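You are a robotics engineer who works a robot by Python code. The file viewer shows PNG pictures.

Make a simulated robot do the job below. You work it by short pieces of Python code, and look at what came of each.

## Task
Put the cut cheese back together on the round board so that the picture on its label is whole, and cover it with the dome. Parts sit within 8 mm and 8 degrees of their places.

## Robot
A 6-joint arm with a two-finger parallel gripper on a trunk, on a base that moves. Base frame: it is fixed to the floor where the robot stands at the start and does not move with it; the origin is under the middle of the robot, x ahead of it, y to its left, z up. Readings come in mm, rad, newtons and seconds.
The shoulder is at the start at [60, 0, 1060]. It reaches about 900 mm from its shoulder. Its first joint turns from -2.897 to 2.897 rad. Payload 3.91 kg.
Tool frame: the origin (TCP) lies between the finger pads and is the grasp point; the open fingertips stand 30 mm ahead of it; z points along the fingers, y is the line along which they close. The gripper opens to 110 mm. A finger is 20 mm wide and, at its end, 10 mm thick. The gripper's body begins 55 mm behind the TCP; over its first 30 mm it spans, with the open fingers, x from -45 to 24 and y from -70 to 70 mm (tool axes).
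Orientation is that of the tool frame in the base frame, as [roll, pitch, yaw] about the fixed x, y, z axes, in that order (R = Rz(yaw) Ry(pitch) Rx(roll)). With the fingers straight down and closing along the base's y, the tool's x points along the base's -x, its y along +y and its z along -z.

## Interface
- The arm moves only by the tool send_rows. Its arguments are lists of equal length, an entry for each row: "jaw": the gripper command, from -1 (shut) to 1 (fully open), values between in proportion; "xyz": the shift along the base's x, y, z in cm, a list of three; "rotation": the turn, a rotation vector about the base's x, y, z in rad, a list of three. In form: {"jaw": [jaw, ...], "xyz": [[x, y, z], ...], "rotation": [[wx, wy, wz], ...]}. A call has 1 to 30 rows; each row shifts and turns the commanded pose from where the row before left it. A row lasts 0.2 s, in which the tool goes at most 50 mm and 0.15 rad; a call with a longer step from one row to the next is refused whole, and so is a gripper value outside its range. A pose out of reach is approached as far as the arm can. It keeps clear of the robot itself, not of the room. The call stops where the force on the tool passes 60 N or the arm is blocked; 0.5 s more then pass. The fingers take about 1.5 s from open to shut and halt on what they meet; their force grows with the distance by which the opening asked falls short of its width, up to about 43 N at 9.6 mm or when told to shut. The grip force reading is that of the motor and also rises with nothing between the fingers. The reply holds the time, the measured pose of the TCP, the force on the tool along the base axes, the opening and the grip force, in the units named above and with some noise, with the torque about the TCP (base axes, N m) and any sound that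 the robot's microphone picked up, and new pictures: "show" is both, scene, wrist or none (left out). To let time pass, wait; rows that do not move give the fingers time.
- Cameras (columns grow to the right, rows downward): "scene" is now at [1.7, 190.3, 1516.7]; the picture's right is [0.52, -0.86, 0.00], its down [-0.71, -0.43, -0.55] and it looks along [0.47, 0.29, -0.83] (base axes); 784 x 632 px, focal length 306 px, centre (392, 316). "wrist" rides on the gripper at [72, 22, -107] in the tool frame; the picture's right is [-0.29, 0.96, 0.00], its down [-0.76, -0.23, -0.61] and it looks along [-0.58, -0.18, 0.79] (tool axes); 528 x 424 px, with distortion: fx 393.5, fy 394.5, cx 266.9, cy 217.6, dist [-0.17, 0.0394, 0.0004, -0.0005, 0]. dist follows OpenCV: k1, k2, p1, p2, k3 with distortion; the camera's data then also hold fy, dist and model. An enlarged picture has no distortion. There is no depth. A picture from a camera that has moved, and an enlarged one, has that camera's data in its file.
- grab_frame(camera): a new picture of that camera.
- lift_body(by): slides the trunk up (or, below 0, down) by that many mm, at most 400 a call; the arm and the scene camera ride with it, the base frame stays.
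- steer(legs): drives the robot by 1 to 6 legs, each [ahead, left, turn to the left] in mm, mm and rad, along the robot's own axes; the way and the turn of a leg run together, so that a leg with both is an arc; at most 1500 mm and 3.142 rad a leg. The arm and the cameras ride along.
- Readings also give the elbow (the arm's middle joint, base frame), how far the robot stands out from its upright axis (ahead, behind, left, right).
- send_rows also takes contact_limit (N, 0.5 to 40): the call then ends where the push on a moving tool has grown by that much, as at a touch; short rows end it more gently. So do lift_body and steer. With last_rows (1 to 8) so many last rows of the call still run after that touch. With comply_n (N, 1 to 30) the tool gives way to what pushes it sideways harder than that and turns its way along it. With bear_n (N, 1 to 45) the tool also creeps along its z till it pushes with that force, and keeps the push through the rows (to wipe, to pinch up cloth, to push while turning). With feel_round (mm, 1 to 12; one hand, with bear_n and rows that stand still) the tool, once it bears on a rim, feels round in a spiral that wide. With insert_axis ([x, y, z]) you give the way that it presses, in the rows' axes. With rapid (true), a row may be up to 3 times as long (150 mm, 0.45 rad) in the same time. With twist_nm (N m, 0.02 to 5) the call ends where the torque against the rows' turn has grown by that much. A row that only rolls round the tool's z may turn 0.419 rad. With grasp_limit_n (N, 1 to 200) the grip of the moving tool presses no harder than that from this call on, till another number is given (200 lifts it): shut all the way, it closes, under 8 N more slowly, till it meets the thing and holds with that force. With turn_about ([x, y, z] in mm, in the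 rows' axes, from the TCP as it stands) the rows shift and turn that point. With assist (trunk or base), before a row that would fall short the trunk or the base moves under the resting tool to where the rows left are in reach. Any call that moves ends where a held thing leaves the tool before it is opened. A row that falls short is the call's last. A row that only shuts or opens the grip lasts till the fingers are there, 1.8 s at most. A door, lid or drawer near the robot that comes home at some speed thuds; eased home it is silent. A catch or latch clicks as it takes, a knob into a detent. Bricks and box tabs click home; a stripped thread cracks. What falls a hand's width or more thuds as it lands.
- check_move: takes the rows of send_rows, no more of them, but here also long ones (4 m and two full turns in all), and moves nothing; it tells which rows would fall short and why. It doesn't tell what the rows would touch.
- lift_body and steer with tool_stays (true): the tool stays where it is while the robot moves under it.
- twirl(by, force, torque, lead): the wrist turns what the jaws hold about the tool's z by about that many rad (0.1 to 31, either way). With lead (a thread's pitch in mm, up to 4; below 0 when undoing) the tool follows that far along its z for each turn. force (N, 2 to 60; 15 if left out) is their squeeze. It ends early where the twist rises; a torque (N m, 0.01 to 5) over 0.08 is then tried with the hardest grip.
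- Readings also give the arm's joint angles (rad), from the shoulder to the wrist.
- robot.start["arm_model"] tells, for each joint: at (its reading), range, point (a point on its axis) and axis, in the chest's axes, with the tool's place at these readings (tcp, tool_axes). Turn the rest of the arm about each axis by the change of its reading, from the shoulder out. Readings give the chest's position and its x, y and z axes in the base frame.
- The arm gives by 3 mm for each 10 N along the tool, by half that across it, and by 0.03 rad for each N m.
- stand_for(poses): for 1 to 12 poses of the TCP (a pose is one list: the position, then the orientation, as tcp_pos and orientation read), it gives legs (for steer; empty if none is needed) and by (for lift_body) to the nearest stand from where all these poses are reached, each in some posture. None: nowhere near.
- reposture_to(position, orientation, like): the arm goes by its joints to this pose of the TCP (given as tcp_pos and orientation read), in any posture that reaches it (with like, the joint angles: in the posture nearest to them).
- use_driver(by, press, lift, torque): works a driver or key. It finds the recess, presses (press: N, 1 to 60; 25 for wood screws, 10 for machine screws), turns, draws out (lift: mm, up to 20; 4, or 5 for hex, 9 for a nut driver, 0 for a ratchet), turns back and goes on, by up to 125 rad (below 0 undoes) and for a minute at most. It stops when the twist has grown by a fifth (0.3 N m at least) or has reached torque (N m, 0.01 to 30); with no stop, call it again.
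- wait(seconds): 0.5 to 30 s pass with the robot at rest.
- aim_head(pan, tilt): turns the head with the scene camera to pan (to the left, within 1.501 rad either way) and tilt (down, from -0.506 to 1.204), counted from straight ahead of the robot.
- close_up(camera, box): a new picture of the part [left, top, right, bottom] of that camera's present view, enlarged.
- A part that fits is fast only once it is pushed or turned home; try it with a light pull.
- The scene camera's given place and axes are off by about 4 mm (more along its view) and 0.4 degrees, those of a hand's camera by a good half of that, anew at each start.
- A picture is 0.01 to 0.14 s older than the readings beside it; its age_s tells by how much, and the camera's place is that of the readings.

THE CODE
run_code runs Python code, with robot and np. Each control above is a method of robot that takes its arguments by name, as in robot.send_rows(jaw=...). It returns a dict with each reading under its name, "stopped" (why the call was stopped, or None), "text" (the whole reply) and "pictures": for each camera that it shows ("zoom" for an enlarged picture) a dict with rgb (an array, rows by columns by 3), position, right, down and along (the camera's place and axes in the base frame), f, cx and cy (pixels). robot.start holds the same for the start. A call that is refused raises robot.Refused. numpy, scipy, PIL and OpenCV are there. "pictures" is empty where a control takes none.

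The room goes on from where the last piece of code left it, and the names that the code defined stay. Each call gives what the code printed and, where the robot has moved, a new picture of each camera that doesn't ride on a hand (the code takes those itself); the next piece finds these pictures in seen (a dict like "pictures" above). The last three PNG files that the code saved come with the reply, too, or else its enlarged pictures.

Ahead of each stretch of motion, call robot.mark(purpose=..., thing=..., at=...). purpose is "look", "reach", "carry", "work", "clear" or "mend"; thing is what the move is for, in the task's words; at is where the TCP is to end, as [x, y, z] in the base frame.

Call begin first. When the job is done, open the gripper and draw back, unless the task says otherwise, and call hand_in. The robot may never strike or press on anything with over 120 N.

Request:
begin()

```text
The code runs in /workdir/runs/start0.
time_s: 0.0
tcp_pos: [466.9, 1.9, 1119.7]
orientation: [3.141, 0.001, 3.141]
contact_force: [-0.5, 0.2, 0.0]
ft_torque: [0.0, -0.01, 0.01]
grip_width: 110.0
gripper_force: 0.0
joint angles: [-0.005, 0.307, 0.0, 1.447, 0.0, 1.388, 0.005]
elbow: [142.1, 0.0, 1416.3]
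trunk travel left (down, up): [-500.0, 90.0]
robot x, y, heading: [-4.1, 2.3, -0.002]
stands out: [512.0, 296.0, 296.0, 296.0]
chest position: [1.0, 0.5, 1059.1]
chest axes: [[1.0, 0.0, -0.0005], [0.0, 1.0, -0.0005], [0.0005, 0.0005, 1.0]]
head pan, tilt: [0.545, 0.986]
at 0 s; pictures: scene
```

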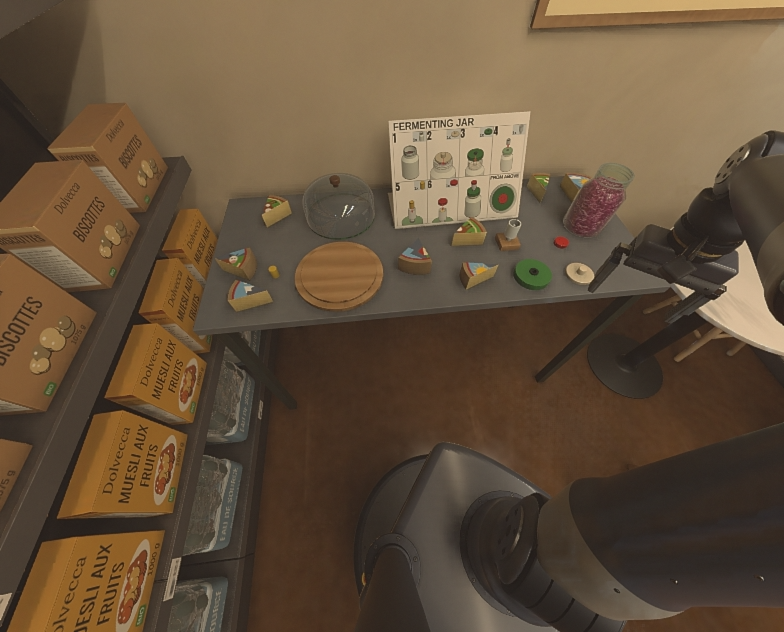

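```python
import json
print({k:(v if k!='pictures' else None) for k,v in robot.start.items() if k not in('text',)})
p=robot.start['pictures']['scene']
print({k:v for k,v in p.items() if k!='rgb'})
z=robot.close_up(camera='scene',box=[200,160,400,320])
print({k:v for k,v in z['pictures']['zoom'].items() if k!='rgb'}, z['pictures']['zoom']['rgb'].shape)
z2=robot.close_up(camera='scene',box=[380,160,640,320])
```

```text
{'stopped': None, 'time_s': 0.0, 'tcp_pos': [466.9, 1.9, 1119.7], 'orientation': [3.141, 0.001, 3.141], 'contact_force': [-0.5, 0.2, 0.0], 'ft_torque': [0.0, -0.01, 0.01], 'grip_width': 110.0, 'gripper_force': 0.0, 'joint angles': [-0.005, 0.307, 0.0, 1.447, 0.0, 1.388, 0.005], 'elbow': [142.1, 0.0, 1416.3], 'trunk travel left (down, up)': [-500.0, 90.0], 'robot x, y, heading': [-4.1, 2.3, -0.002], 'stands out': [512.0, 296.0, 296.0, 296.0], 'chest position': [1.0, 0.5, 1059.1], 'chest axes': [[1.0, 0.0, -0.0005], [0.0, 1.0, -0.0005], [0.0005, 0.0005, 1.0]], 'head pan, tilt': [0.545, 0.986], 'pictures': None, 'arm_model': {'at': [-0.00436, 0.3077, 0.0, 1.44688, 0.0, 1.38701, 0.00454], 'range': [[-2.86234, 2.86234], [-1.46608, 2.05949], [0.0, 0.0], [0.03491, 2.6529], [-2.86234, 2.86234], [-2.00713, 2.00713], [-3.00197, 3.00197]], 'point': [[59.5, -0.4, -165.4], [59.5, -0.5, 0.2], [92.5, -0.4, 104.3], [140.9, -0.3, 356.2], [241.2, 0.2, 307.1], [465.8, 1.2, 265.5], [465.9, 1.2, 195.5]], 'axis': [[0.0005, 0.0005, -1.0], [-0.0045, 1.0, 0.0005], [0.0, 0.0, 0.0], [-0.0045, 1.0, 0.0005], [0.9832, 0.0045, -0.1822], [-0.0045, 1.0, 0.0004], [0.0005, 0.0004, -1.0]], 'slides': [False, False, False, False, False, False, False], 'tcp': [465.9, 1.3, 60.5], 'tool_axes': [[-1.0, 0.0, -0.0005], [0.0, 1.0, 0.0004], [0.0005, 0.0004, -1.0]]}}
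{'position': array([   1.7,  190.3, 1516.7]), 'right': array([ 5.176e-01, -8.556e-01,  1.000e-04]), 'down': array([-0.714 , -0.432 , -0.5509]), 'along': array([ 0.4714,  0.2851, -0.8346]), 'f': 306.2, 'cx': 392.0, 'cy': 316.0, 'age_s': 0.035}
{'position': array([   1.7,  190.3, 1516.7]), 'right': array([ 5.176e-01, -8.556e-01,  1.000e-04]), 'down': array([-0.714 , -0.432 , -0.5509]), 'along': array([ 0.4714,  0.2851, -0.8346]), 'f': 1200.2, 'cx': 752.6, 'cy': 613.9, 'age_s': 0.035} (632, 784, 3)
at 0 s; pictures: 002_zoom.png, 003_zoom.png
```

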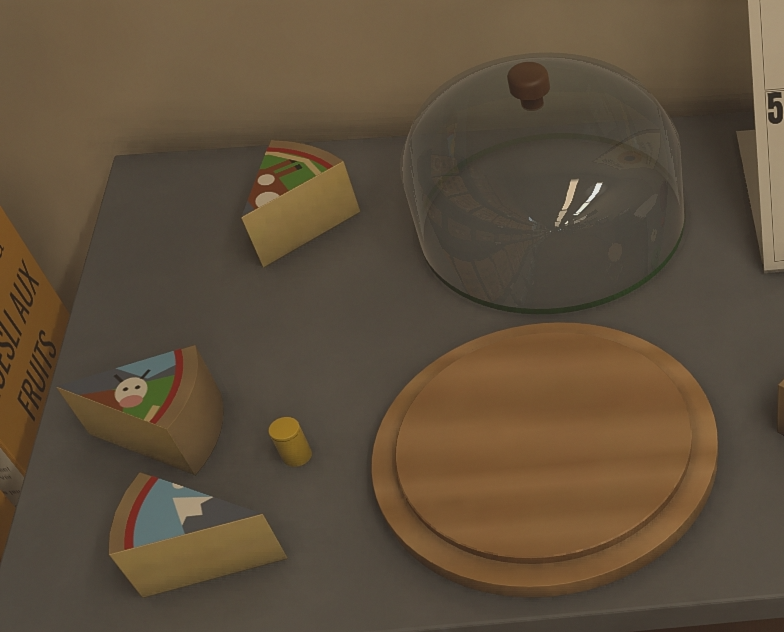

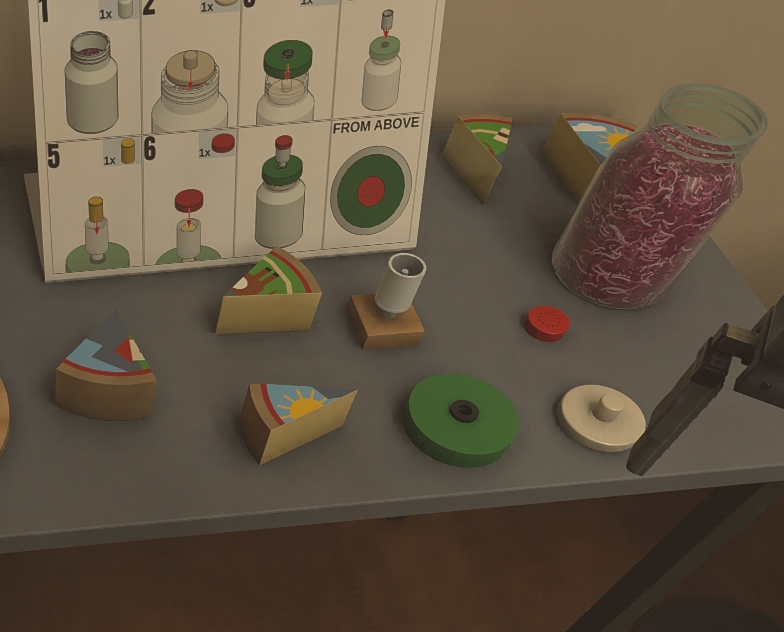

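```python
from PIL import Image
import cv2
cent={'A':(276,209),'B':(238,263),'C':(249,295),'D':(415,260),'E':(468,232),'F':(478,273),'G':(540,186),'H':(574,186)}
Z={}
tiles=[]
for k,(u,v) in cent.items():
    z=robot.close_up(camera='scene',box=[u-31,v-25,u+31,v+25])['pictures']['zoom']
    Z[k]=z
    print(k,z['f'],z['cx'],z['cy'],z['rgb'].shape)
def mont(ims,n):
    rows=[np.hstack(ims[i:i+n]) for i in range(0,len(ims),n)]
    return np.vstack(rows)
ks=list(cent)
Image.fromarray(mont([Z[k]['rgb'] for k in ks[:4]],2)).save('m1.png')
Image.fromarray(mont([Z[k]['rgb'] for k in ks[4:]],2)).save('m2.png')
```

```text
A 3870.1 1858.2 1668.5 (632, 784, 3)
B 3870.1 2338.6 985.9 (632, 784, 3)
C 3870.1 2199.5 581.4 (632, 784, 3)
D 3870.1 101.3 1023.8 (632, 784, 3)
E 3870.1 -568.6 1377.8 (632, 784, 3)
F 3870.1 -695.0 859.5 (632, 784, 3)
G 3870.1 -1478.7 1959.2 (632, 784, 3)
H 3870.1 -1908.5 1959.2 (632, 784, 3)
at 0 s; pictures: m1.png, m2.png
```

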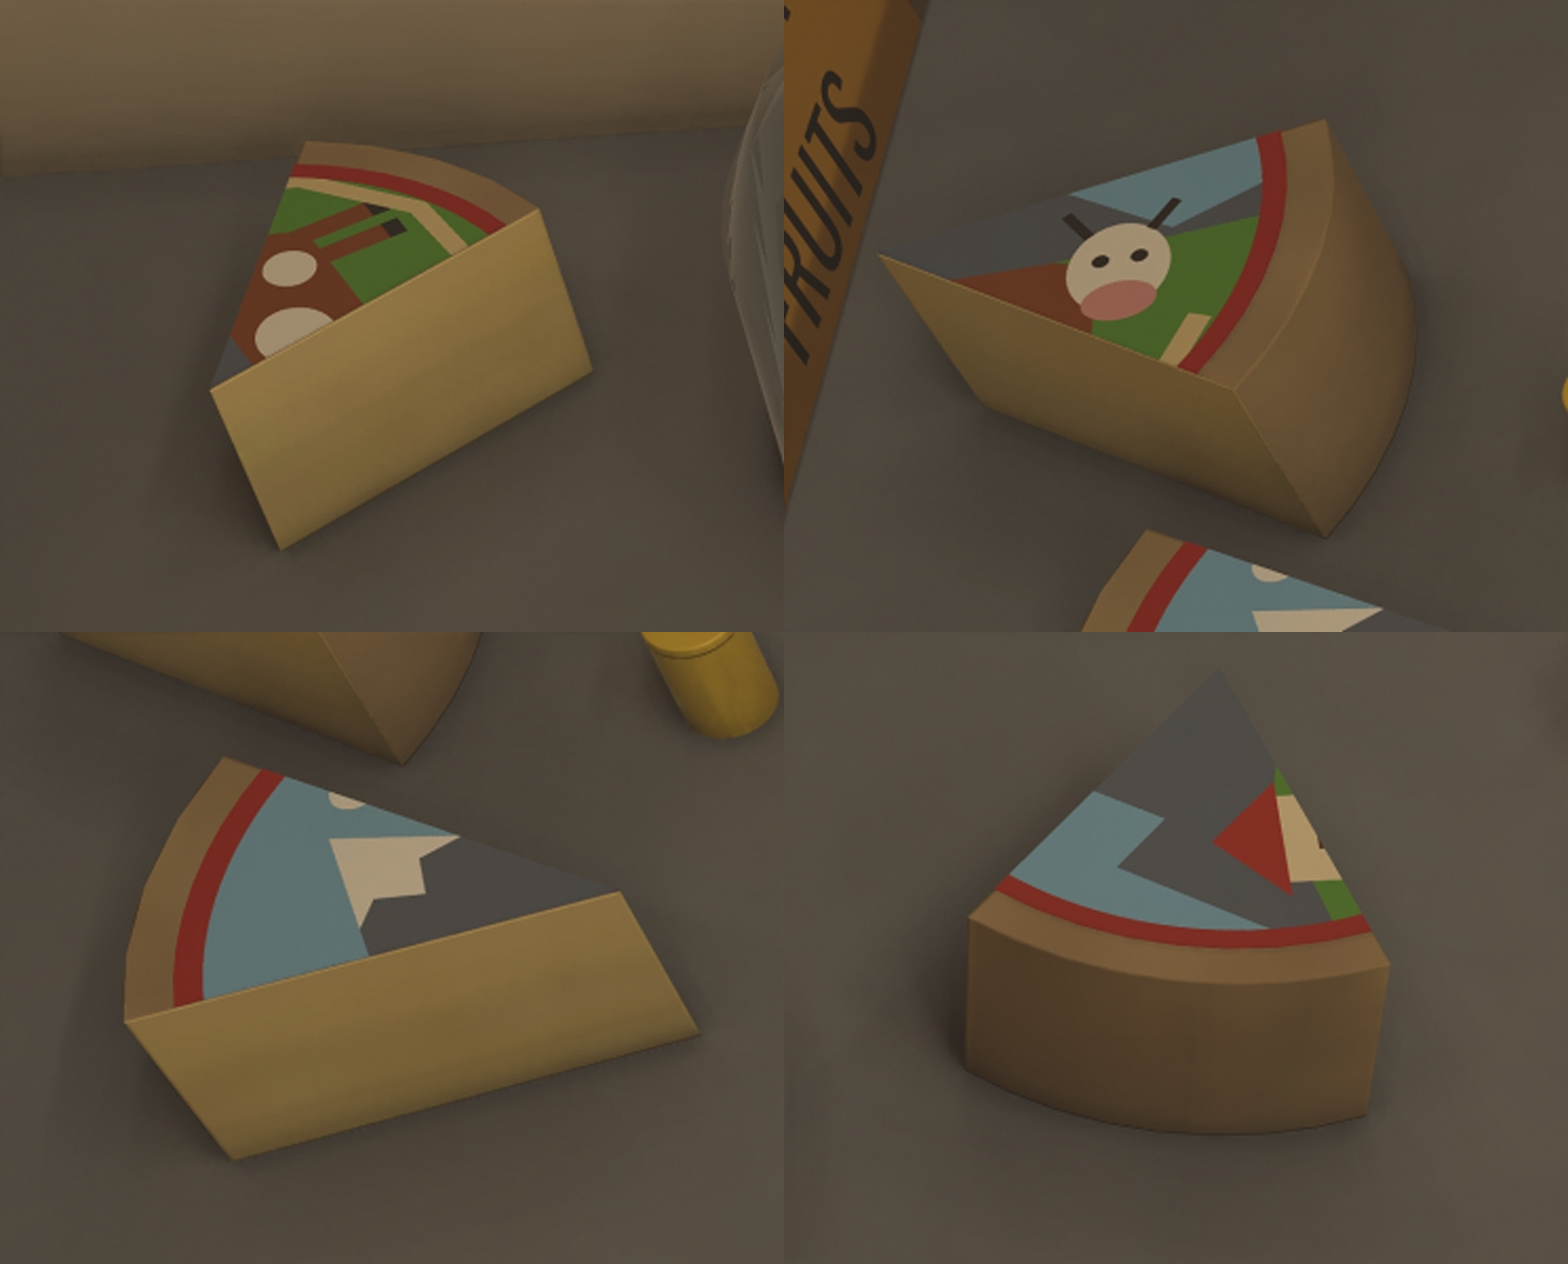

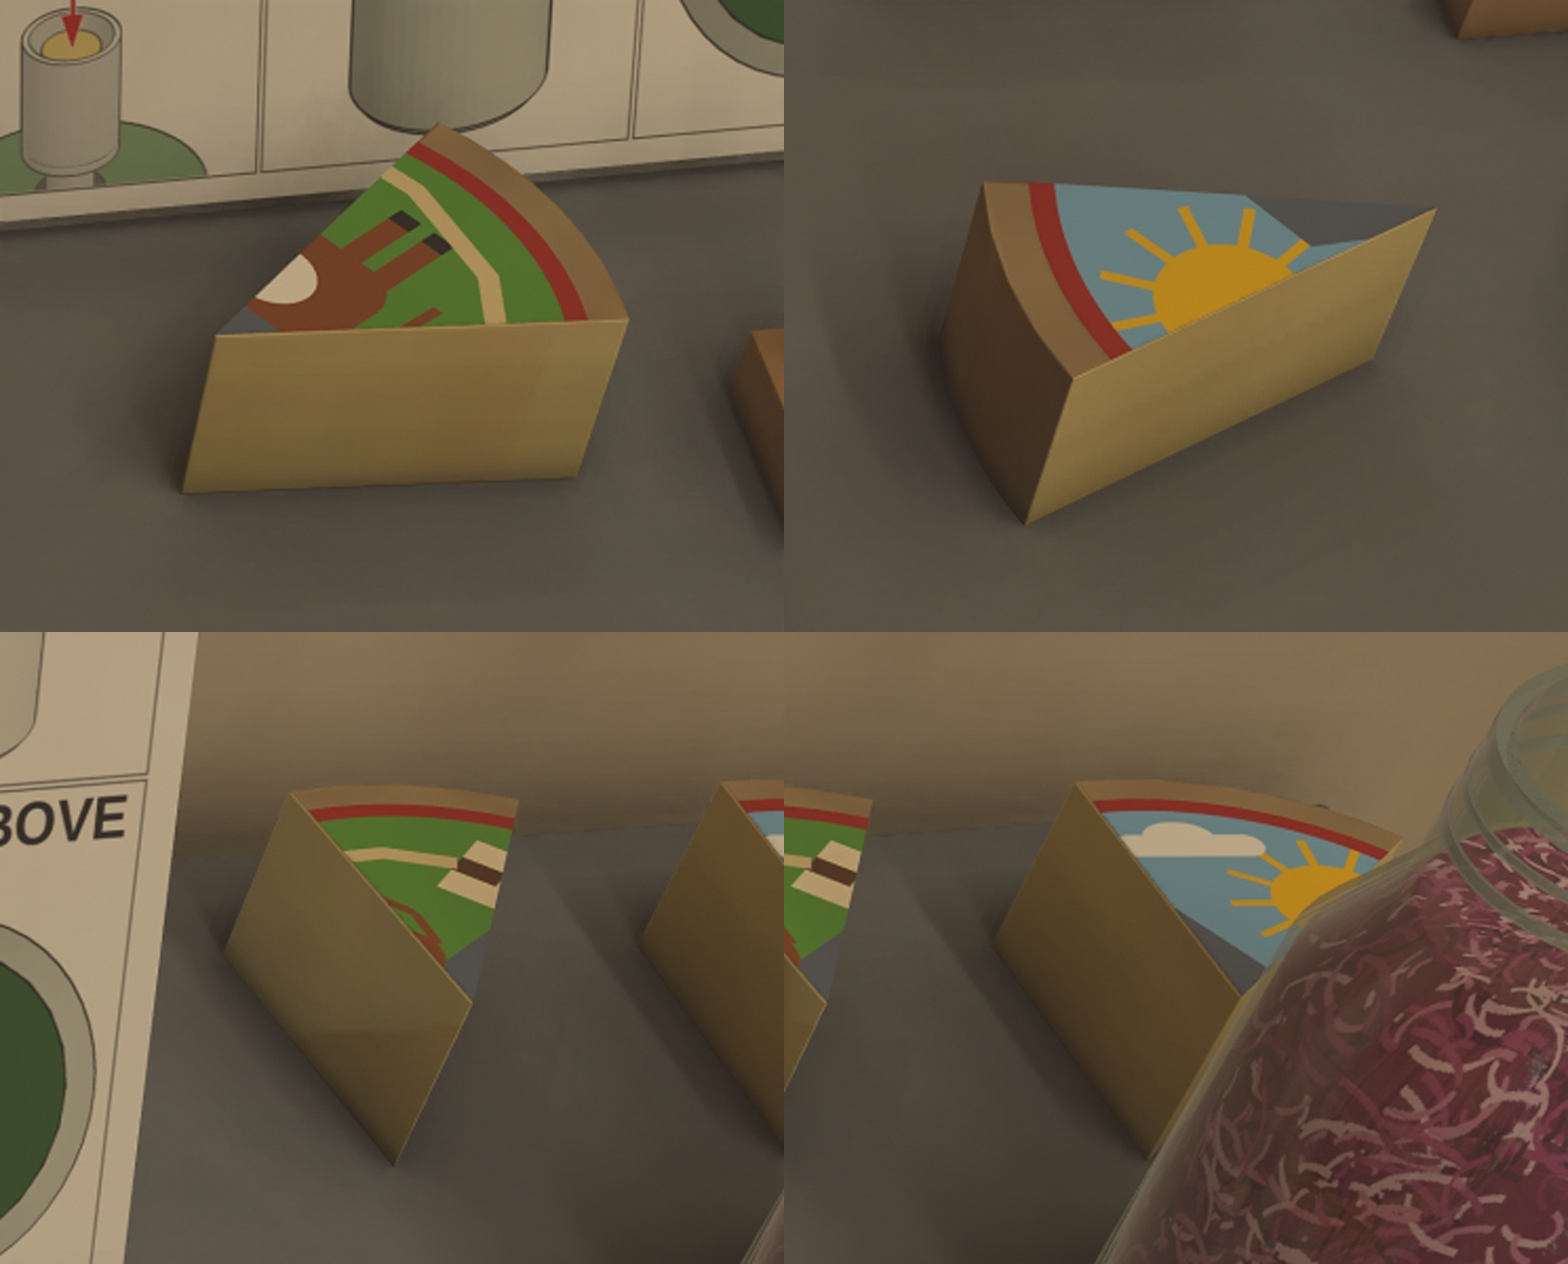

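```python
w0=robot.grab_frame(camera='wrist')['pictures']['wrist']
print({k:v for k,v in w0.items() if k!='rgb'})
Image.fromarray(w0['rgb']).resize((1056,848),Image.BICUBIC).save('w0.png')
s0=robot.grab_frame(camera='scene')['pictures']['scene']
```

```text
{'position': array([ 395.1,   26.2, 1225.9]), 'right': array([ 2.902e-01,  9.570e-01, -3.000e-04]), 'down': array([ 0.7592, -0.23  ,  0.6088]), 'along': array([ 0.5826, -0.1769, -0.7934]), 'f': 393.5, 'cx': 266.9, 'cy': 217.6, 'fy': 394.5, 'dist': array([-0.17  ,  0.0394,  0.0004, -0.0005,  0.    ]), 'model': 'radial', 'age_s': 0.047}
at 0 s; pictures: w0.png
```

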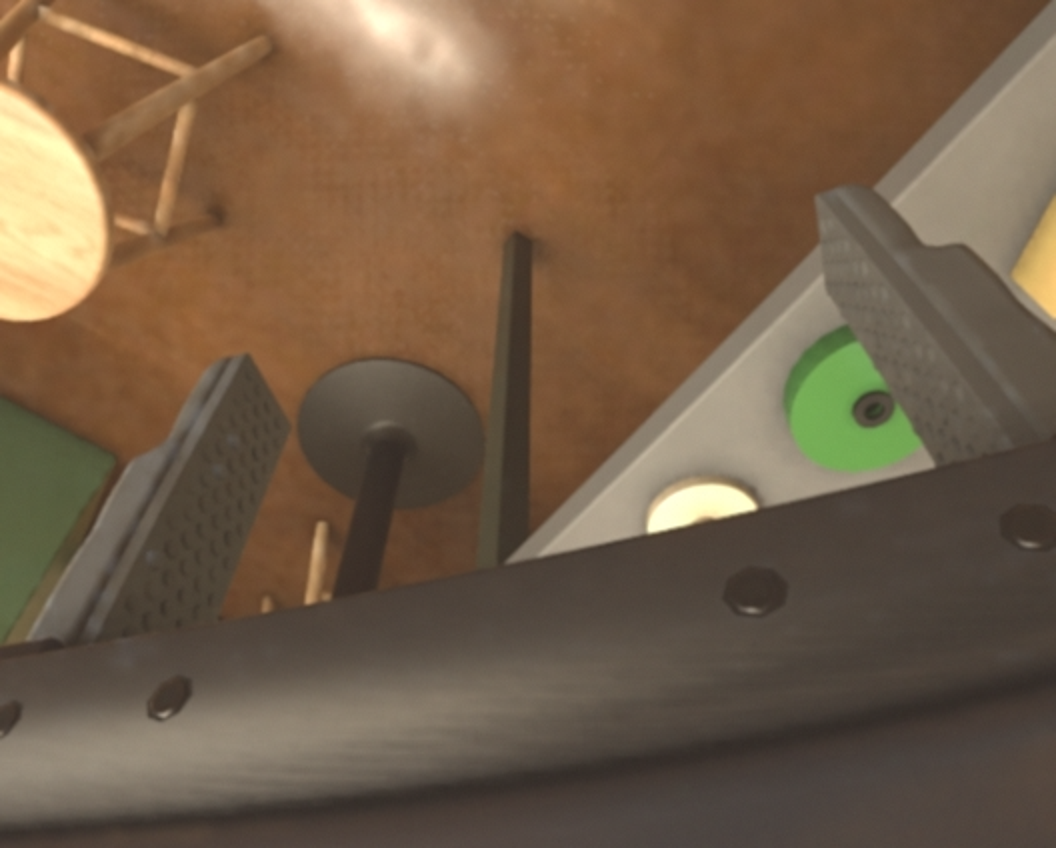

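```python
def ray(p,u,v):
    if 'dist' in p and p.get('dist') is not None and np.any(p['dist']):
        K=np.array([[p['f'],0,p['cx']],[0,p.get('fy',p['f']),p['cy']],[0,0,1]])
        x,y=cv2.undistortPointsIter(np.array([[[u,v]]],float),K,np.array(p['dist']),None,None,(3,100,1e-9))[0,0]
    else:
        x=(u-p['cx'])/p['f']; y=(v-p['cy'])/p.get('fy',p['f'])
    d=p['along']+x*p['right']+y*p['down']
    return np.array(p['position'],float),d/np.linalg.norm(d)
def hit(p,u,v,z):
    o,d=ray(p,u,v); return o+d*(z-o[2])/d[2]
def proj(p,P):
    P=np.atleast_2d(P)-p['position']
    R=np.array([p['right'],p['down'],p['along']])
    c=P@np.linalg.inv(R)
    x=c[:,0]/c[:,2]; y=c[:,1]/c[:,2]
    if p.get('dist') is not None and np.any(p['dist']):
        k1,k2,p1,p2,k3=p['dist']; r2=x*x+y*y
        s=1+k1*r2+k2*r2**2+k3*r2**3
        x,y=x*s+2*p1*x*y+p2*(r2+2*x*x), y*s+p1*(r2+2*y*y)+2*p2*x*y
    return np.c_[p['f']*x+p['cx'],p.get('fy',p['f'])*y+p['cy']]
def tri(rays):
    A=np.zeros((3,3));b=np.zeros(3)
    for o,d in rays:
        M=np.eye(3)-np.outer(d,d);A+=M;b+=M@o
    P=np.linalg.solve(A,b)
    return P,[np.linalg.norm(np.cross(P-o,d)) for o,d in rays]
zg=robot.close_up(camera='scene',box=[500,245,600,325])['pictures']['zoom']
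zw=robot.close_up(camera='wrist',box=[300,100,528,284])['pictures']['zoom']
print({k:v for k,v in zw.items() if k!='rgb'},zw['rgb'].shape)
```

```text
{'position': array([ 395.1,   26.2, 1225.9]), 'right': array([ 2.902e-01,  9.570e-01, -3.000e-04]), 'down': array([ 0.7592, -0.23  ,  0.6088]), 'along': array([ 0.5826, -0.1769, -0.7934]), 'f': 813.7, 'cx': -68.6, 'cy': 271.8, 'age_s': 0.047} (425, 528, 3)
at 0 s; pictures: 014_zoom.png, 015_zoom.png
```

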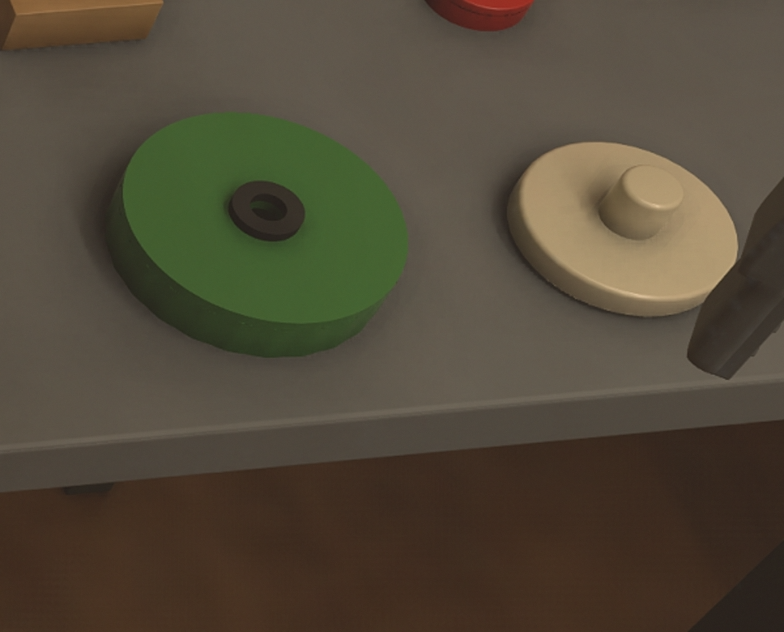

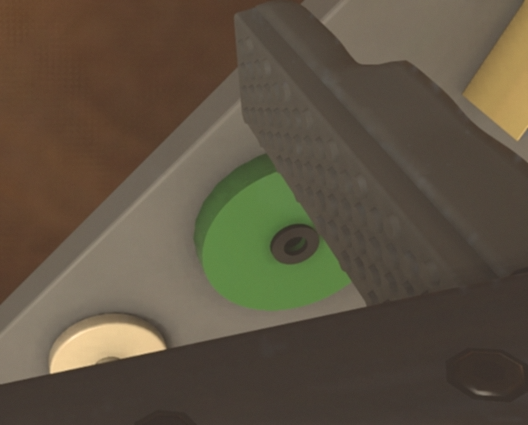

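```python
print(tri([ray(zg,268,207),ray(zw,295.5,244.5)]))
print(tri([ray(Z['F'],1026-784,524),ray(zw,464,95)]))
print(tri([ray(Z['F'],1073-784,378),ray(zw,519,140)]))
# tip top, tip bottom, corners
W={'A':dict(t=(210,390),tb=(281,551),c1=(540,208),c1b=(593,371),c2=(305,141)),
'B':dict(t=(877-784,254),tb=(987-784,407),c1=(1235-784,389),c1b=(1326-784,539),c2=(1326-784,119)),
'C':dict(t=(620,891-632),tb=(700,1034-632),c1=(124,1021-632),c1b=(233,1161-632),c2=(223,757-632)),
'D':dict(t=(1220-784,668-632),c1=(969-784,916-632),c1b=(965-784,1068-632),c2=(1390-784,963-632),c2b=(1367-784,1115-632)),
'E':dict(t=(216,336),tb=(181,493),c1=(629,319),c1b=(577,477),c2=(439,122)),
'F':dict(t=(1437-784,208),tb=(1374-784,359),c1=(1073-784,378),c1b=(1026-784,524),c2=(984-784,181)),
'G':dict(t=(472,1002-632),tb=(394,1166-632),c1=(290,792-632),c1b=(225,948-632),c2=(519,799-632)),
'H':dict(t=(1241-784,997-632),tb=(1149-784,1161-632),c1=(1076-784,782-632),c1b=(993-784,941-632),c2=(1402-784,836-632))}
from scipy.optimize import minimize_scalar
for zt in (760,):
  for k,w in W.items():
    hs=[]
    for a,b in (('t','tb'),('c1','c1b'),('c2','c2b')):
        if b in w:
            B=hit(Z[k],*w[b],zt)
            r=minimize_scalar(lambda h:np.linalg.norm(hit(Z[k],*w[a],zt+h)[:2]-B[:2]),bounds=(10,100),method='bounded')
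            hs.append((round(r.x,1),round(r.fun,1)))
    print(k,hs)
```

```text
(array([711.52759174, 146.12633569, 856.50008199]), [np.float64(3.8960815100013475), np.float64(3.896081510001374)])
(array([753.76265656, 325.92073583, 646.57586822]), [np.float64(19.230726323536967), np.float64(19.230726323536988)])
(array([746.69397345, 323.29314569, 722.76830685]), [np.float64(21.353606991134676), np.float64(21.353606991134857)])
A [(np.float64(56.5), np.float64(0.5)), (np.float64(56.6), np.float64(0.1))]
B [(np.float64(56.8), np.float64(1.1)), (np.float64(56.1), np.float64(0.2))]
C [(np.float64(55.9), np.float64(0.3)), (np.float64(56.4), np.float64(0.6))]
D [(np.float64(55.7), np.float64(0.0)), (np.float64(56.0), np.float64(0.2))]
E [(np.float64(55.9), np.float64(0.2)), (np.float64(56.1), np.float64(0.1))]
F [(np.float64(55.9), np.float64(0.1)), (np.float64(55.4), np.float64(0.1))]
G [(np.float64(56.9), np.float64(0.2)), (np.float64(54.2), np.float64(0.5))]
H [(np.float64(56.7), np.float64(0.4)), (np.float64(55.3), np.float64(0.8))]
at 0 s; pictures: none, as the robot has not moved
```

```python
print(tri([ray(Z['F'],*W['F']['tb']),ray(zw,464,95)]))
print(tri([ray(Z['F'],*W['F']['t']),ray(zw,519,140)]))
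# table edge
for zt in (800,820,830,840,850):
    a=hit(zg,0,450,zt);b=hit(zg,784,381,zt)
    c=hit(zw,0,335,zt);d=hit(zw,347,0,zt)
    e=(b-a)/np.linalg.norm(b-a); n=np.array([-e[1],e[0],0])
    print(zt,a.round(),b.round(),e.round(3),((c-a)@n).round(1),((d-a)@n).round(1))
zt=830
for k,w in W.items():
    hs=[]
    for a,b in (('t','tb'),('c1','c1b'),('c2','c2b')):
        if b in w:
            B=hit(Z[k],*w[b],zt)
            r=minimize_scalar(lambda h:np.linalg.norm(hit(Z[k],*w[a],zt+h)[:2]-B[:2]),bounds=(10,100),method='bounded')
            hs.append(round(r.x,1))
    t,c1,c2=[hit(Z[k],*w[n],zt+50.5) for n in('t','c1','c2')]
    a1=np.degrees(np.arctan2(*(c1-t)[1::-1]));a2=np.degrees(np.arctan2(*(c2-t)[1::-1]))
    print(k,hs,t.round(1),np.linalg.norm(c1-t).round(1),np.linalg.norm(c2-t).round(1),a1.round(1),a2.round(1),((a2-a1+180)%360-180).round(1))
```

```text
(array([655.1806618 , 239.68376209, 834.56086736]), [np.float64(3.08421655922907), np.float64(3.0842165592289366)])
(array([655.22719784, 239.94727143, 884.24553387]), [np.float64(3.360361253470414), np.float64(3.360361253470359)])
800 [609. 193. 800.] [793. -48. 800.] [ 0.605 -0.796  0.   ] -8.3 -8.6
820 [592. 193. 820.] [771. -42. 820.] [ 0.605 -0.796  0.   ] -7.1 -7.4
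830 [584. 193. 830.] [760. -38. 830.] [ 0.605 -0.796  0.   ] -6.5 -6.8
840 [575. 193. 840.] [749. -35. 840.] [ 0.605 -0.796 -0.   ] -5.9 -6.2
850 [567. 193. 850.] [738. -32. 850.] [ 0.605 -0.796  0.   ] -5.3 -5.6
A [np.float64(51.3), np.float64(51.4)] [476.3 962.5 880.5] 100.8 101.6 -12.3 30.3 42.7
B [np.float64(51.6), np.float64(50.9)] [268.3 942.1 880.5] 100.0 99.7 -82.7 -33.5 49.3
C [np.float64(50.7), np.float64(51.2)] [259.5 730.9 880.5] 99.3 99.8 140.9 99.8 -41.1
D [np.float64(50.6), np.float64(50.8)] [642.  484.9 880.5] 100.7 100.7 174.3 -129.4 56.3
E [np.float64(50.7), np.float64(50.9)] [714.2 401.6 880.5] 100.1 101.4 -55.4 -8.4 47.0
F [np.float64(50.7), np.float64(50.3)] [663.7 241.6 880.5] 100.4 99.7 150.5 116.5 -34.0
G [np.float64(51.6), np.float64(49.2)] [1074.2  223.   880.5] 101.1 102.6 45.2 8.5 -36.7
H [np.float64(51.4), np.float64(50.2)] [1134.5  127.6  880.5] 101.6 102.5 38.6 -12.2 -50.7
at 0 s; pictures: none, as the robot has not moved
```

```python
ZT=835.; HW=50.
eu=np.array([0.605,-0.796,0]);eu/=np.linalg.norm(eu); ev=np.array([-eu[1],eu[0],0]); ez=np.array([0,0,1.])
def T2B(u,v,z=ZT): return u*eu+v*ev+z*ez
def B2T(P): P=np.asarray(P); return np.array([P[0]*eu[0]+P[1]*eu[1],P[0]*ev[0]+P[1]*ev[1],P[2] if len(P)>2 else 0])
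def ortho(p,u0,u1,v0,v1,z,s):
    us=np.arange(u0,u1,1/s);vs=np.arange(v1,v0,-1/s)
    U,V=np.meshgrid(us,vs)
    P=U.reshape(-1,1)*eu+V.reshape(-1,1)*ev+z*ez
    q=proj(p,P).astype(np.float32).reshape(U.shape+(2,))
    return cv2.remap(p['rgb'],q[...,0],q[...,1],cv2.INTER_LINEAR)
zl=robot.close_up(camera='scene',box=[170,120,440,340])['pictures']['zoom']
zr=robot.close_up(camera='scene',box=[420,110,690,330])['pictures']['zoom']
def grid(im,u0,u1,v0,v1,s,step=100):
    im=im.copy()
    for u in range(int(np.ceil(u0/step))*step,int(u1),step):
        x=int((u-u0)*s);cv2.line(im,(x,0),(x,im.shape[0]),(255,255,255),1);cv2.putText(im,str(u),(x+2,12),0,0.4,(255,255,0),1)
    for v in range(int(np.ceil(v0/step))*step,int(v1),step):
        y=int((v1-v)*s);cv2.line(im,(0,y),(im.shape[1],y),(255,255,255),1);cv2.putText(im,str(v),(2,y-2),0,0.4,(255,255,0),1)
    return im
a=ortho(zl,-750,850,500,1250,ZT,1);b=ortho(zr,-750,850,500,1250,ZT,1)
m=np.where(a.sum(2,keepdims=True)>0,a,b)
m=np.clip(m*1.5,0,255).astype(np.uint8)
Image.fromarray(grid(m,-750,850,500,1250,1)).save('map.png')
WP={}
for k,w in W.items():
    t,c1,c2=[hit(Z[k],*w[n],ZT+HW) for n in('t','c1','c2')]
    a1=np.arctan2(*(c1-t)[1::-1]);a2=np.arctan2(*(c2-t)[1::-1]);d=(a2-a1+np.pi)%(2*np.pi)-np.pi
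    WP[k]=dict(t=t,b=a1+d/2,th=abs(d))
    print(k,'tip uv',B2T(t).round(1),'bis base',np.degrees(a1+d/2).round(1),'bis table',(np.degrees(a1+d/2-np.arctan2(eu[1],eu[0]))).round(1),'th',np.degrees(abs(d)).round(1),np.linalg.norm(c1-t).round(1),np.linalg.norm(c2-t).round(1))
def wheel(order,s=3.5,start=0):
    N=int(220*s);xs=(np.arange(N)-N/2)/s
    X,Y=np.meshgrid(xs,-xs);Rr=np.hypot(X,Y);An=(np.arctan2(Y,X)-start)%(2*np.pi)
    out=np.zeros((N,N,3),np.uint8);a=0;sc=2*np.pi/sum(WP[k]['th'] for k in order)
    for k in order:
        w=WP[k];th=w['th']*sc
        msk=(An>=a)&(An<a+th)&(Rr<102)
        an=(An[msk]-a)/sc+w['b']-w['th']/2
        P=w['t']+np.c_[Rr[msk]*np.cos(an),Rr[msk]*np.sin(an),0*an]
        q=proj(Z[k],P).round().astype(int)
        out[msk]=Z[k]['rgb'][q[:,1].clip(0,631),q[:,0].clip(0,783)]
        c=a+th/2+start
        cv2.putText(out,k,(int(N/2+106*s*np.cos(c))-8,int(N/2-106*s*np.sin(c))+8),0,0.7,(255,255,255),2)
        a+=th
    return np.clip(out*1.4,0,255).astype(np.uint8)
Image.fromarray(wheel('BCHFDGEA',start=-0.4)).save('wheel.png')
```

```text
A tip uv [-475.8  955.6  885. ] bis base 9.0 bis table 61.8 th 42.7 100.1 100.9
B tip uv [-584.6  779.   885. ] bis base -58.1 bis table -5.3 th 49.3 99.3 99.0
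C tip uv [-423.   645.1  885. ] bis base 120.4 bis table 173.2 th 41.1 98.6 99.1
D tip uv [  1.3 799.6 885. ] bis base 202.4 bis table 255.2 th 56.3 100.0 99.9
E tip uv [110.6 806.7 885. ] bis base -31.9 bis table 20.9 th 47.0 99.4 100.7
F tip uv [206.7 670.6 885. ] bis base 133.5 bis table 186.3 th 34.0 99.7 99.0
G tip uv [468.1 983.9 885. ] bis base 26.8 bis table 79.6 th 36.7 100.4 101.9
H tip uv [579.7 974.3 885. ] bis base 13.2 bis table 65.9 th 50.7 100.9 101.7
at 0 s; pictures: map.png, wheel.png
```

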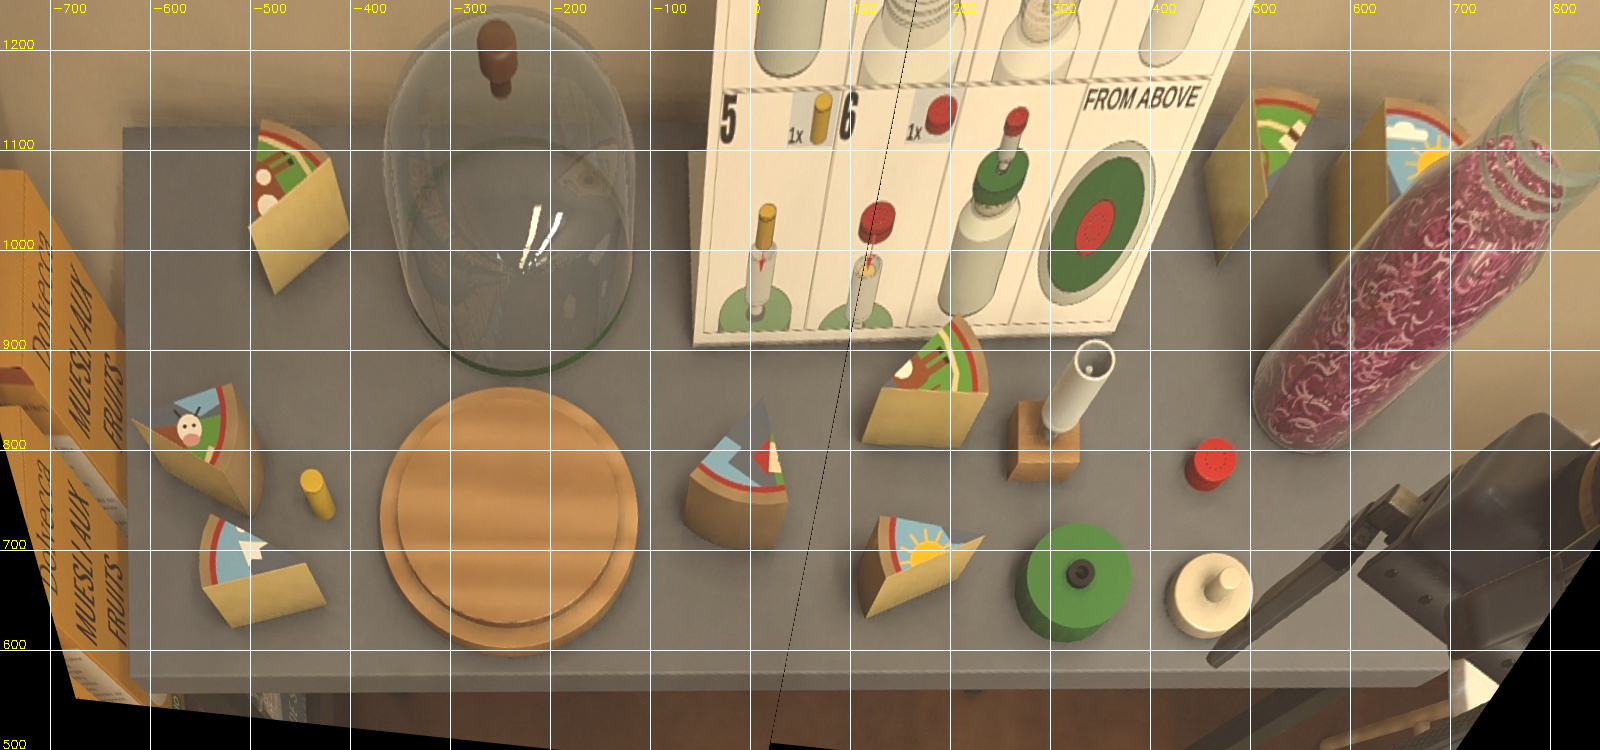

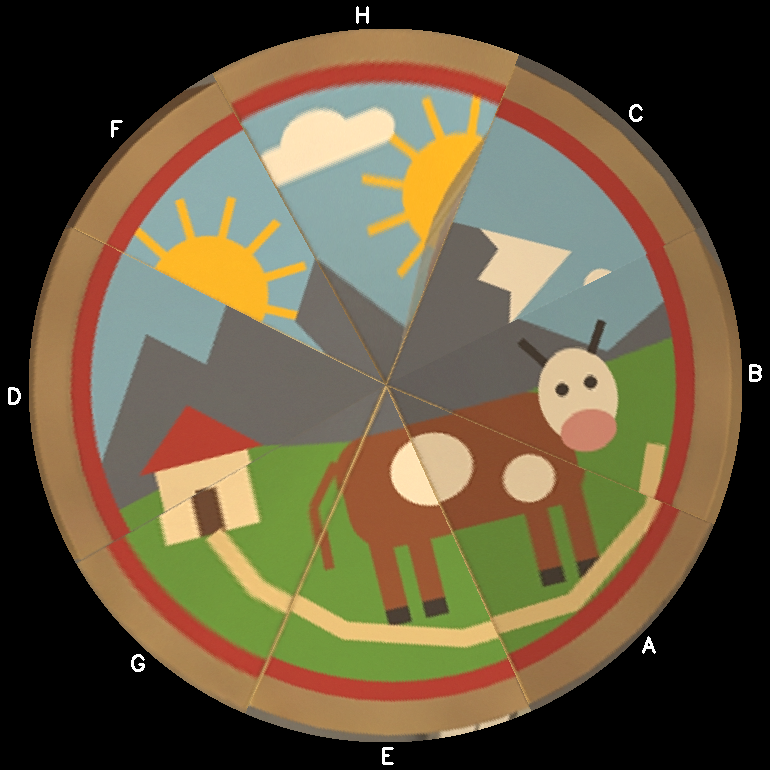

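```python
Image.fromarray(wheel('BFHCDGEA',start=-0.6)).save('wheel.png')
zb=robot.close_up(camera='scene',box=[285,232,393,319])['pictures']['zoom']
zd=robot.close_up(camera='scene',box=[290,164,390,245])['pictures']['zoom']
zgr=robot.close_up(camera='scene',box=[570,170,784,343])['pictures']['zoom']
zj=robot.close_up(camera='scene',box=[530,150,650,247])['pictures']['zoom']
br=lambda im,g=1.5:np.clip(im*g,0,255).astype(np.uint8)
Image.fromarray(mont([br(z['rgb'][:630]) for z in (zb,zd,zgr,zj)],2)).save('m1.png')
print([z['rgb'].shape for z in (zb,zd,zgr,zj)])
```

```text
[(632, 784, 3), (632, 784, 3), (632, 784, 3), (632, 784, 3)]
at 0 s; pictures: wheel.png, m1.png
```

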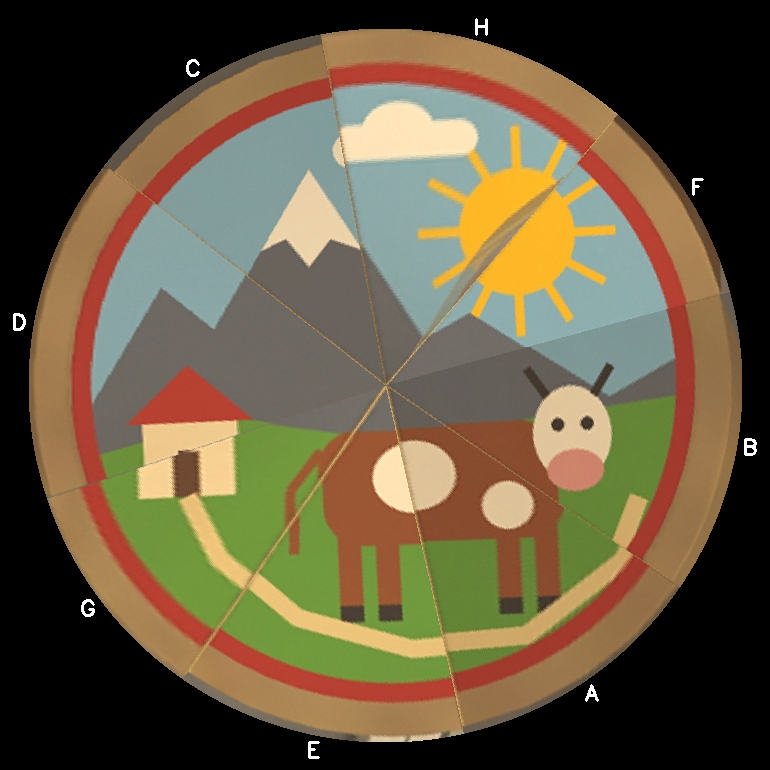

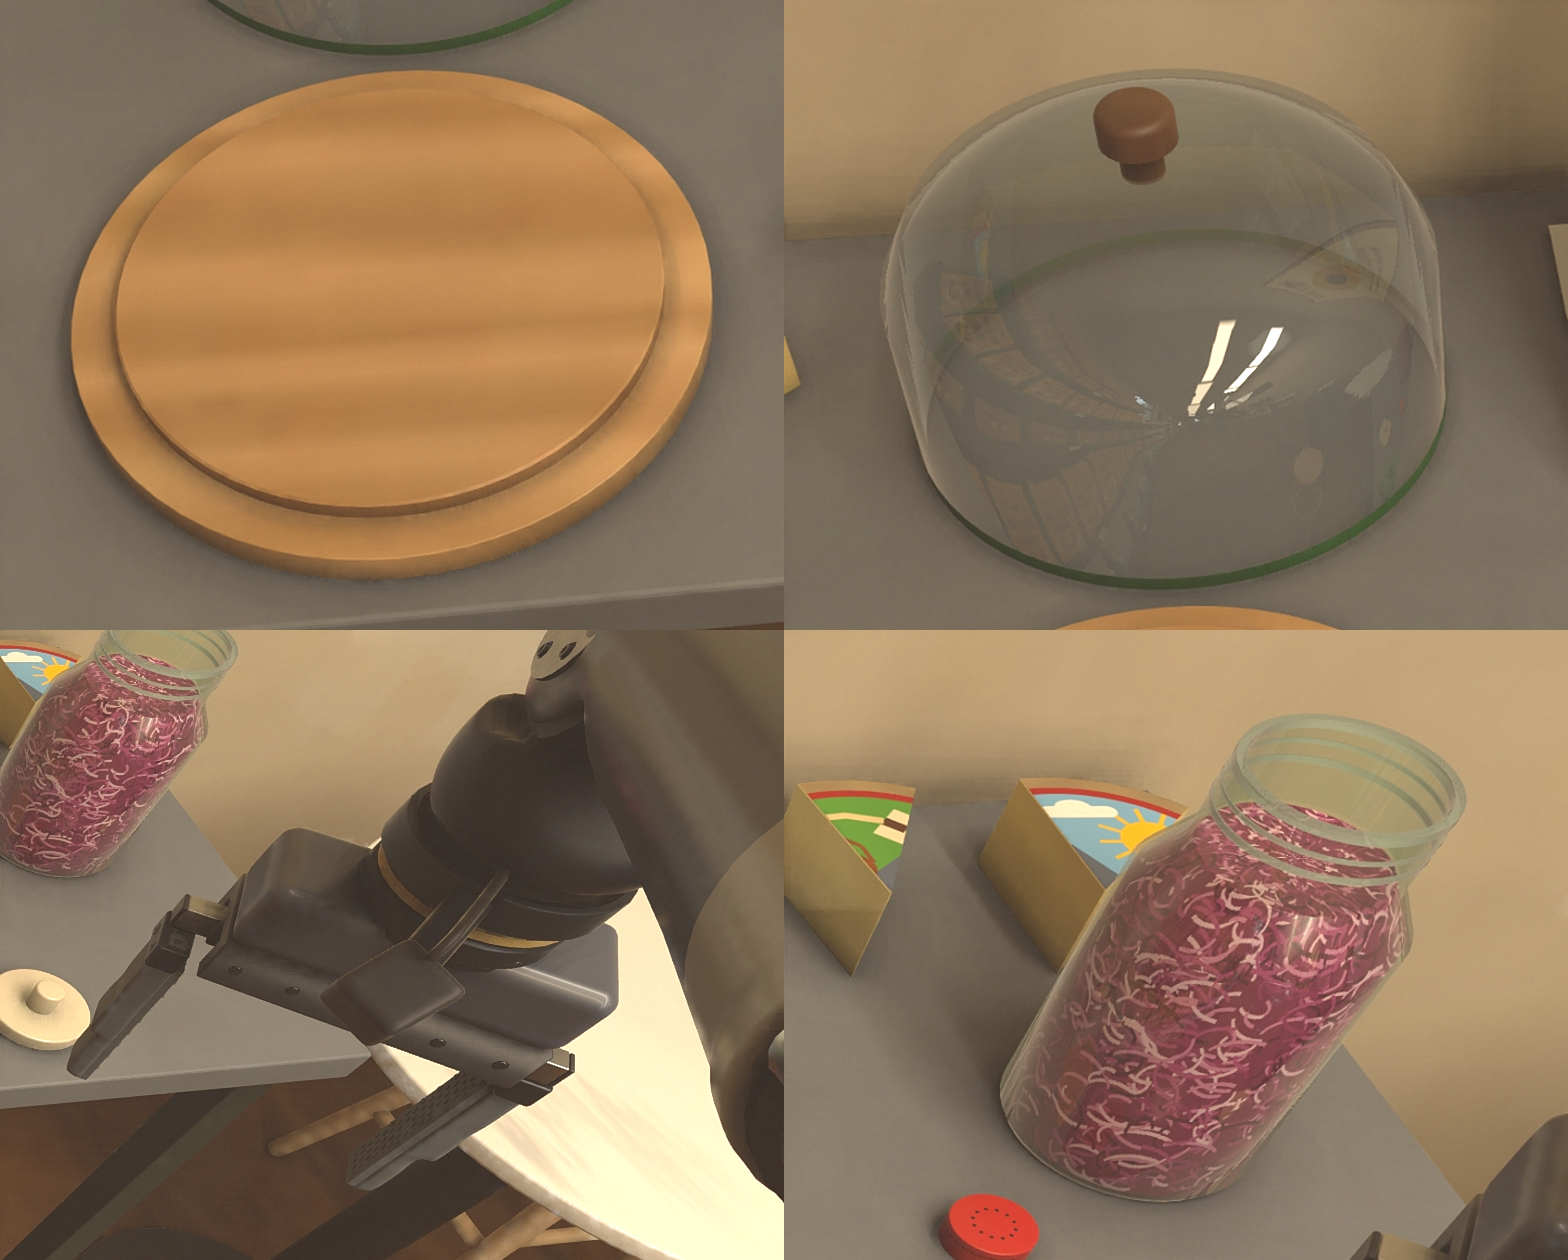

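```python
from scipy.optimize import least_squares
def circ(P):
    P=np.array(P)[:,:2];A=np.c_[2*P,np.ones(len(P))];s=np.linalg.lstsq(A,(P**2).sum(1),rcond=None)[0]
    c=s[:2];r=np.sqrt(s[2]+c@c);return c,r,np.std(np.linalg.norm(P-c,axis=1))
top=[(116,320),(135,235),(200,157),(400,89),(560,121),(640,195),(664,280),(640,365),(560,452),(460,497),(365,507),(260,490),(170,440),(125,370)]
rim=[(72,330),(100,225),(200,125),(415,70),(560,97),(660,170),(712,290),(680,400),(560,512),(360,561),(200,520),(100,430)]
bot=[(375,579),(250,562),(500,560),(620,493),(150,500),(690,410)]
for nm,pts,zs in (('top',top,(850,853,856)),('rim',rim,(845,847,849)),('bot',bot,(835,))):
    for z in zs:
        c,r,e=circ([hit(zb,*q,z) for q in pts]);print(nm,z,B2T(c).round(1),r.round(1),e.round(2))
dome=[(1446,400),(1425,470),(1350,540),(1250,579),(1150,588),(1050,574),(970,534),(932,485),(1200,230),(1060,258)]
c,r,e=circ([hit(zd,q[0]-784,q[1],836) for q in dome]);print('dome',B2T(c),r,e);cd=c
for nm,q in (('knobtop',(1134-784,110)),('knob low',(1137-784,143)),('stem base',(1143-784,171))):
    rr=minimize_scalar(lambda h:np.linalg.norm(hit(zd,*q,h)[:2]-cd),bounds=(850,1100),method='bounded');print(nm,rr.x,rr.fun)
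print('knob dia',np.linalg.norm(hit(zd,1094-784,120,985)-hit(zd,1177-784,120,985)),'stem',np.linalg.norm(hit(zd,1120-784,171,965)-hit(zd,1166-784,171,965)))
jb=[(1001,1090),(1015,1135),(1070,1180),(1160,1201),(1230,1187),(1270,1155)]
c,r,e=circ([hit(zj,q[0]-784,q[1]-630,837) for q in jb]);print('jar',B2T(c),r,e);cj=c
rr=minimize_scalar(lambda h:np.linalg.norm(hit(zj,1350-784,780-630,h)[:2]-cj),bounds=(850,1200),method='bounded');print('jar top',rr.x,rr.fun)
# sign
for q in ((388,121),(530,112)):
    for z in (1050,1080,1110): print('sign top',q,z,B2T(hit(s0,*q,z)).round())
# wall-floor, shelf
for q in ((186,156),(100,323),(0,500)):
    for z in (900,1000,1100): print('shelf',q,z,B2T(hit(s0,*q,z)).round())
print('legs',B2T(hit(s0,293,407,0)),B2T(hit(s0,540,381,0)),'shelf foot',B2T(hit(s0,268,430,0)),B2T(hit(s0,247,630,0)),'table foot',B2T(hit(s0,625,370,0)),B2T(hit(s0,590,360,0)))
```

```text
top 850 [-239.9  725.     0. ] 109.5 0.92
top 853 [-239.5  722.3    0. ] 109.0 0.92
top 856 [-239.1  719.5    0. ] 108.5 0.91
rim 845 [-240.4  723.8    0. ] 127.8 1.64
rim 847 [-240.1  722.     0. ] 127.4 1.64
rim 849 [-239.8  720.2    0. ] 127.0 1.63
bot 835 [-237.9  716.6    0. ] 124.2 0.43
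dome [-232.93245407  991.04985085    0.        ] 118.01842860512699 1.5603387904352688
knobtop 971.8257983508931 0.33542683009852436
knob low 957.9323011756161 0.6545900140439813
stem base 945.69388720457 0.16700792877892343
knob dia 31.371707153223362 stem 17.68748010538113
jar [564.73916326 857.18211667   0.        ] 64.30359625793265 1.9758314317134384
jar top 1018.5240291056095 0.5509900240969955
sign top (388, 121) 1050 [ -53. 1156. 1050.]
sign top (388, 121) 1080 [ -59. 1089. 1080.]
sign top (388, 121) 1110 [ -65. 1023. 1110.]
sign top (530, 112) 1050 [ 414. 1168. 1050.]
sign top (530, 112) 1080 [ 377. 1100. 1080.]
sign top (530, 112) 1110 [ 341. 1033. 1110.]
shelf (186, 156) 900 [-787. 1304.  900.]
shelf (186, 156) 1000 [-684. 1111. 1000.]
shelf (186, 156) 1100 [-581.  919. 1100.]
shelf (100, 323) 900 [-800.  575.  900.]
shelf (100, 323) 1000 [-694.  500. 1000.]
shelf (100, 323) 1100 [-589.  426. 1100.]
shelf (0, 500) 900 [-821.  214.  900.]
shelf (0, 500) 1000 [-712.  198. 1000.]
shelf (0, 500) 1100 [-604.  182. 1100.]
legs [-590.16567718  625.9702083     0.        ] [678.71817703 627.53638675   0.        ] shelf foot [-700.74809748  527.34475957    0.        ] [-695.54518825 -157.82305692    0.        ] table foot [1150.87725376  639.19564691    0.        ] [992.58769618 714.51452381   0.        ]
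at 0 s; pictures: none, as the robot has not moved
```

```python
zc=robot.close_up(camera='scene',box=[340,420,603,632])['pictures']['zoom']
Image.fromarray(br(zc['rgb'],2)).save('m1.png')
from scipy.spatial.transform import Rotation as Rot
def RT(r): return Rot.from_euler('xyz',r['orientation']).as_matrix(),np.array(r['tcp_pos'])
R0,p0=RT(robot.start)
def toolray(p,R,t,u,v):
    o,d=ray(p,u,v);return R.T@(o-t),R.T@d
for q,y in (((247,354),-55),((290,430),-55),((222,612),-55),((105,620),-55),((815,197),55),((826,285),55),((935,462),55),((1010,445),55)):
    o,d=toolray(w0,R0,p0,q[0]/2-0.25,q[1]/2-0.25);print(q,(o+d*(y-o[1])/d[1]).round(1))
print(R0.T@(w0['position']-p0))
for z in (800,850,900,950):
    print(z,[hit(s0,*q,z)[:2].round() for q in ((438,444),(500,462),(400,520),(510,545))])
```

```text
(247, 354) [ 10.7 -55.   27. ]
(290, 430) [ -8.9 -55.   26.4]
(222, 612) [ -9.5 -55.  -23.3]
(105, 620) [ 11.2 -55.  -41.8]
(815, 197) [16.5 55.  14.5]
(826, 285) [ 0.6 55.  13.5]
(935, 462) [ -0.1  55.  -33.5]
(1010, 445) [ 17.3  55.  -51.3]
[  71.70815298   24.32042128 -106.25736635]
800 [array([170., 174.]), array([206.,  45.]), array([  7., 175.]), array([ 80., -21.])]
850 [array([159., 175.]), array([192.,  55.]), array([  7., 176.]), array([75., -6.])]
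900 [array([147., 176.]), array([178.,  65.]), array([  6., 177.]), array([69.,  8.])]
950 [array([135., 178.]), array([164.,  75.]), array([  6., 178.]), array([64., 23.])]
at 0 s; pictures: m1.png
```

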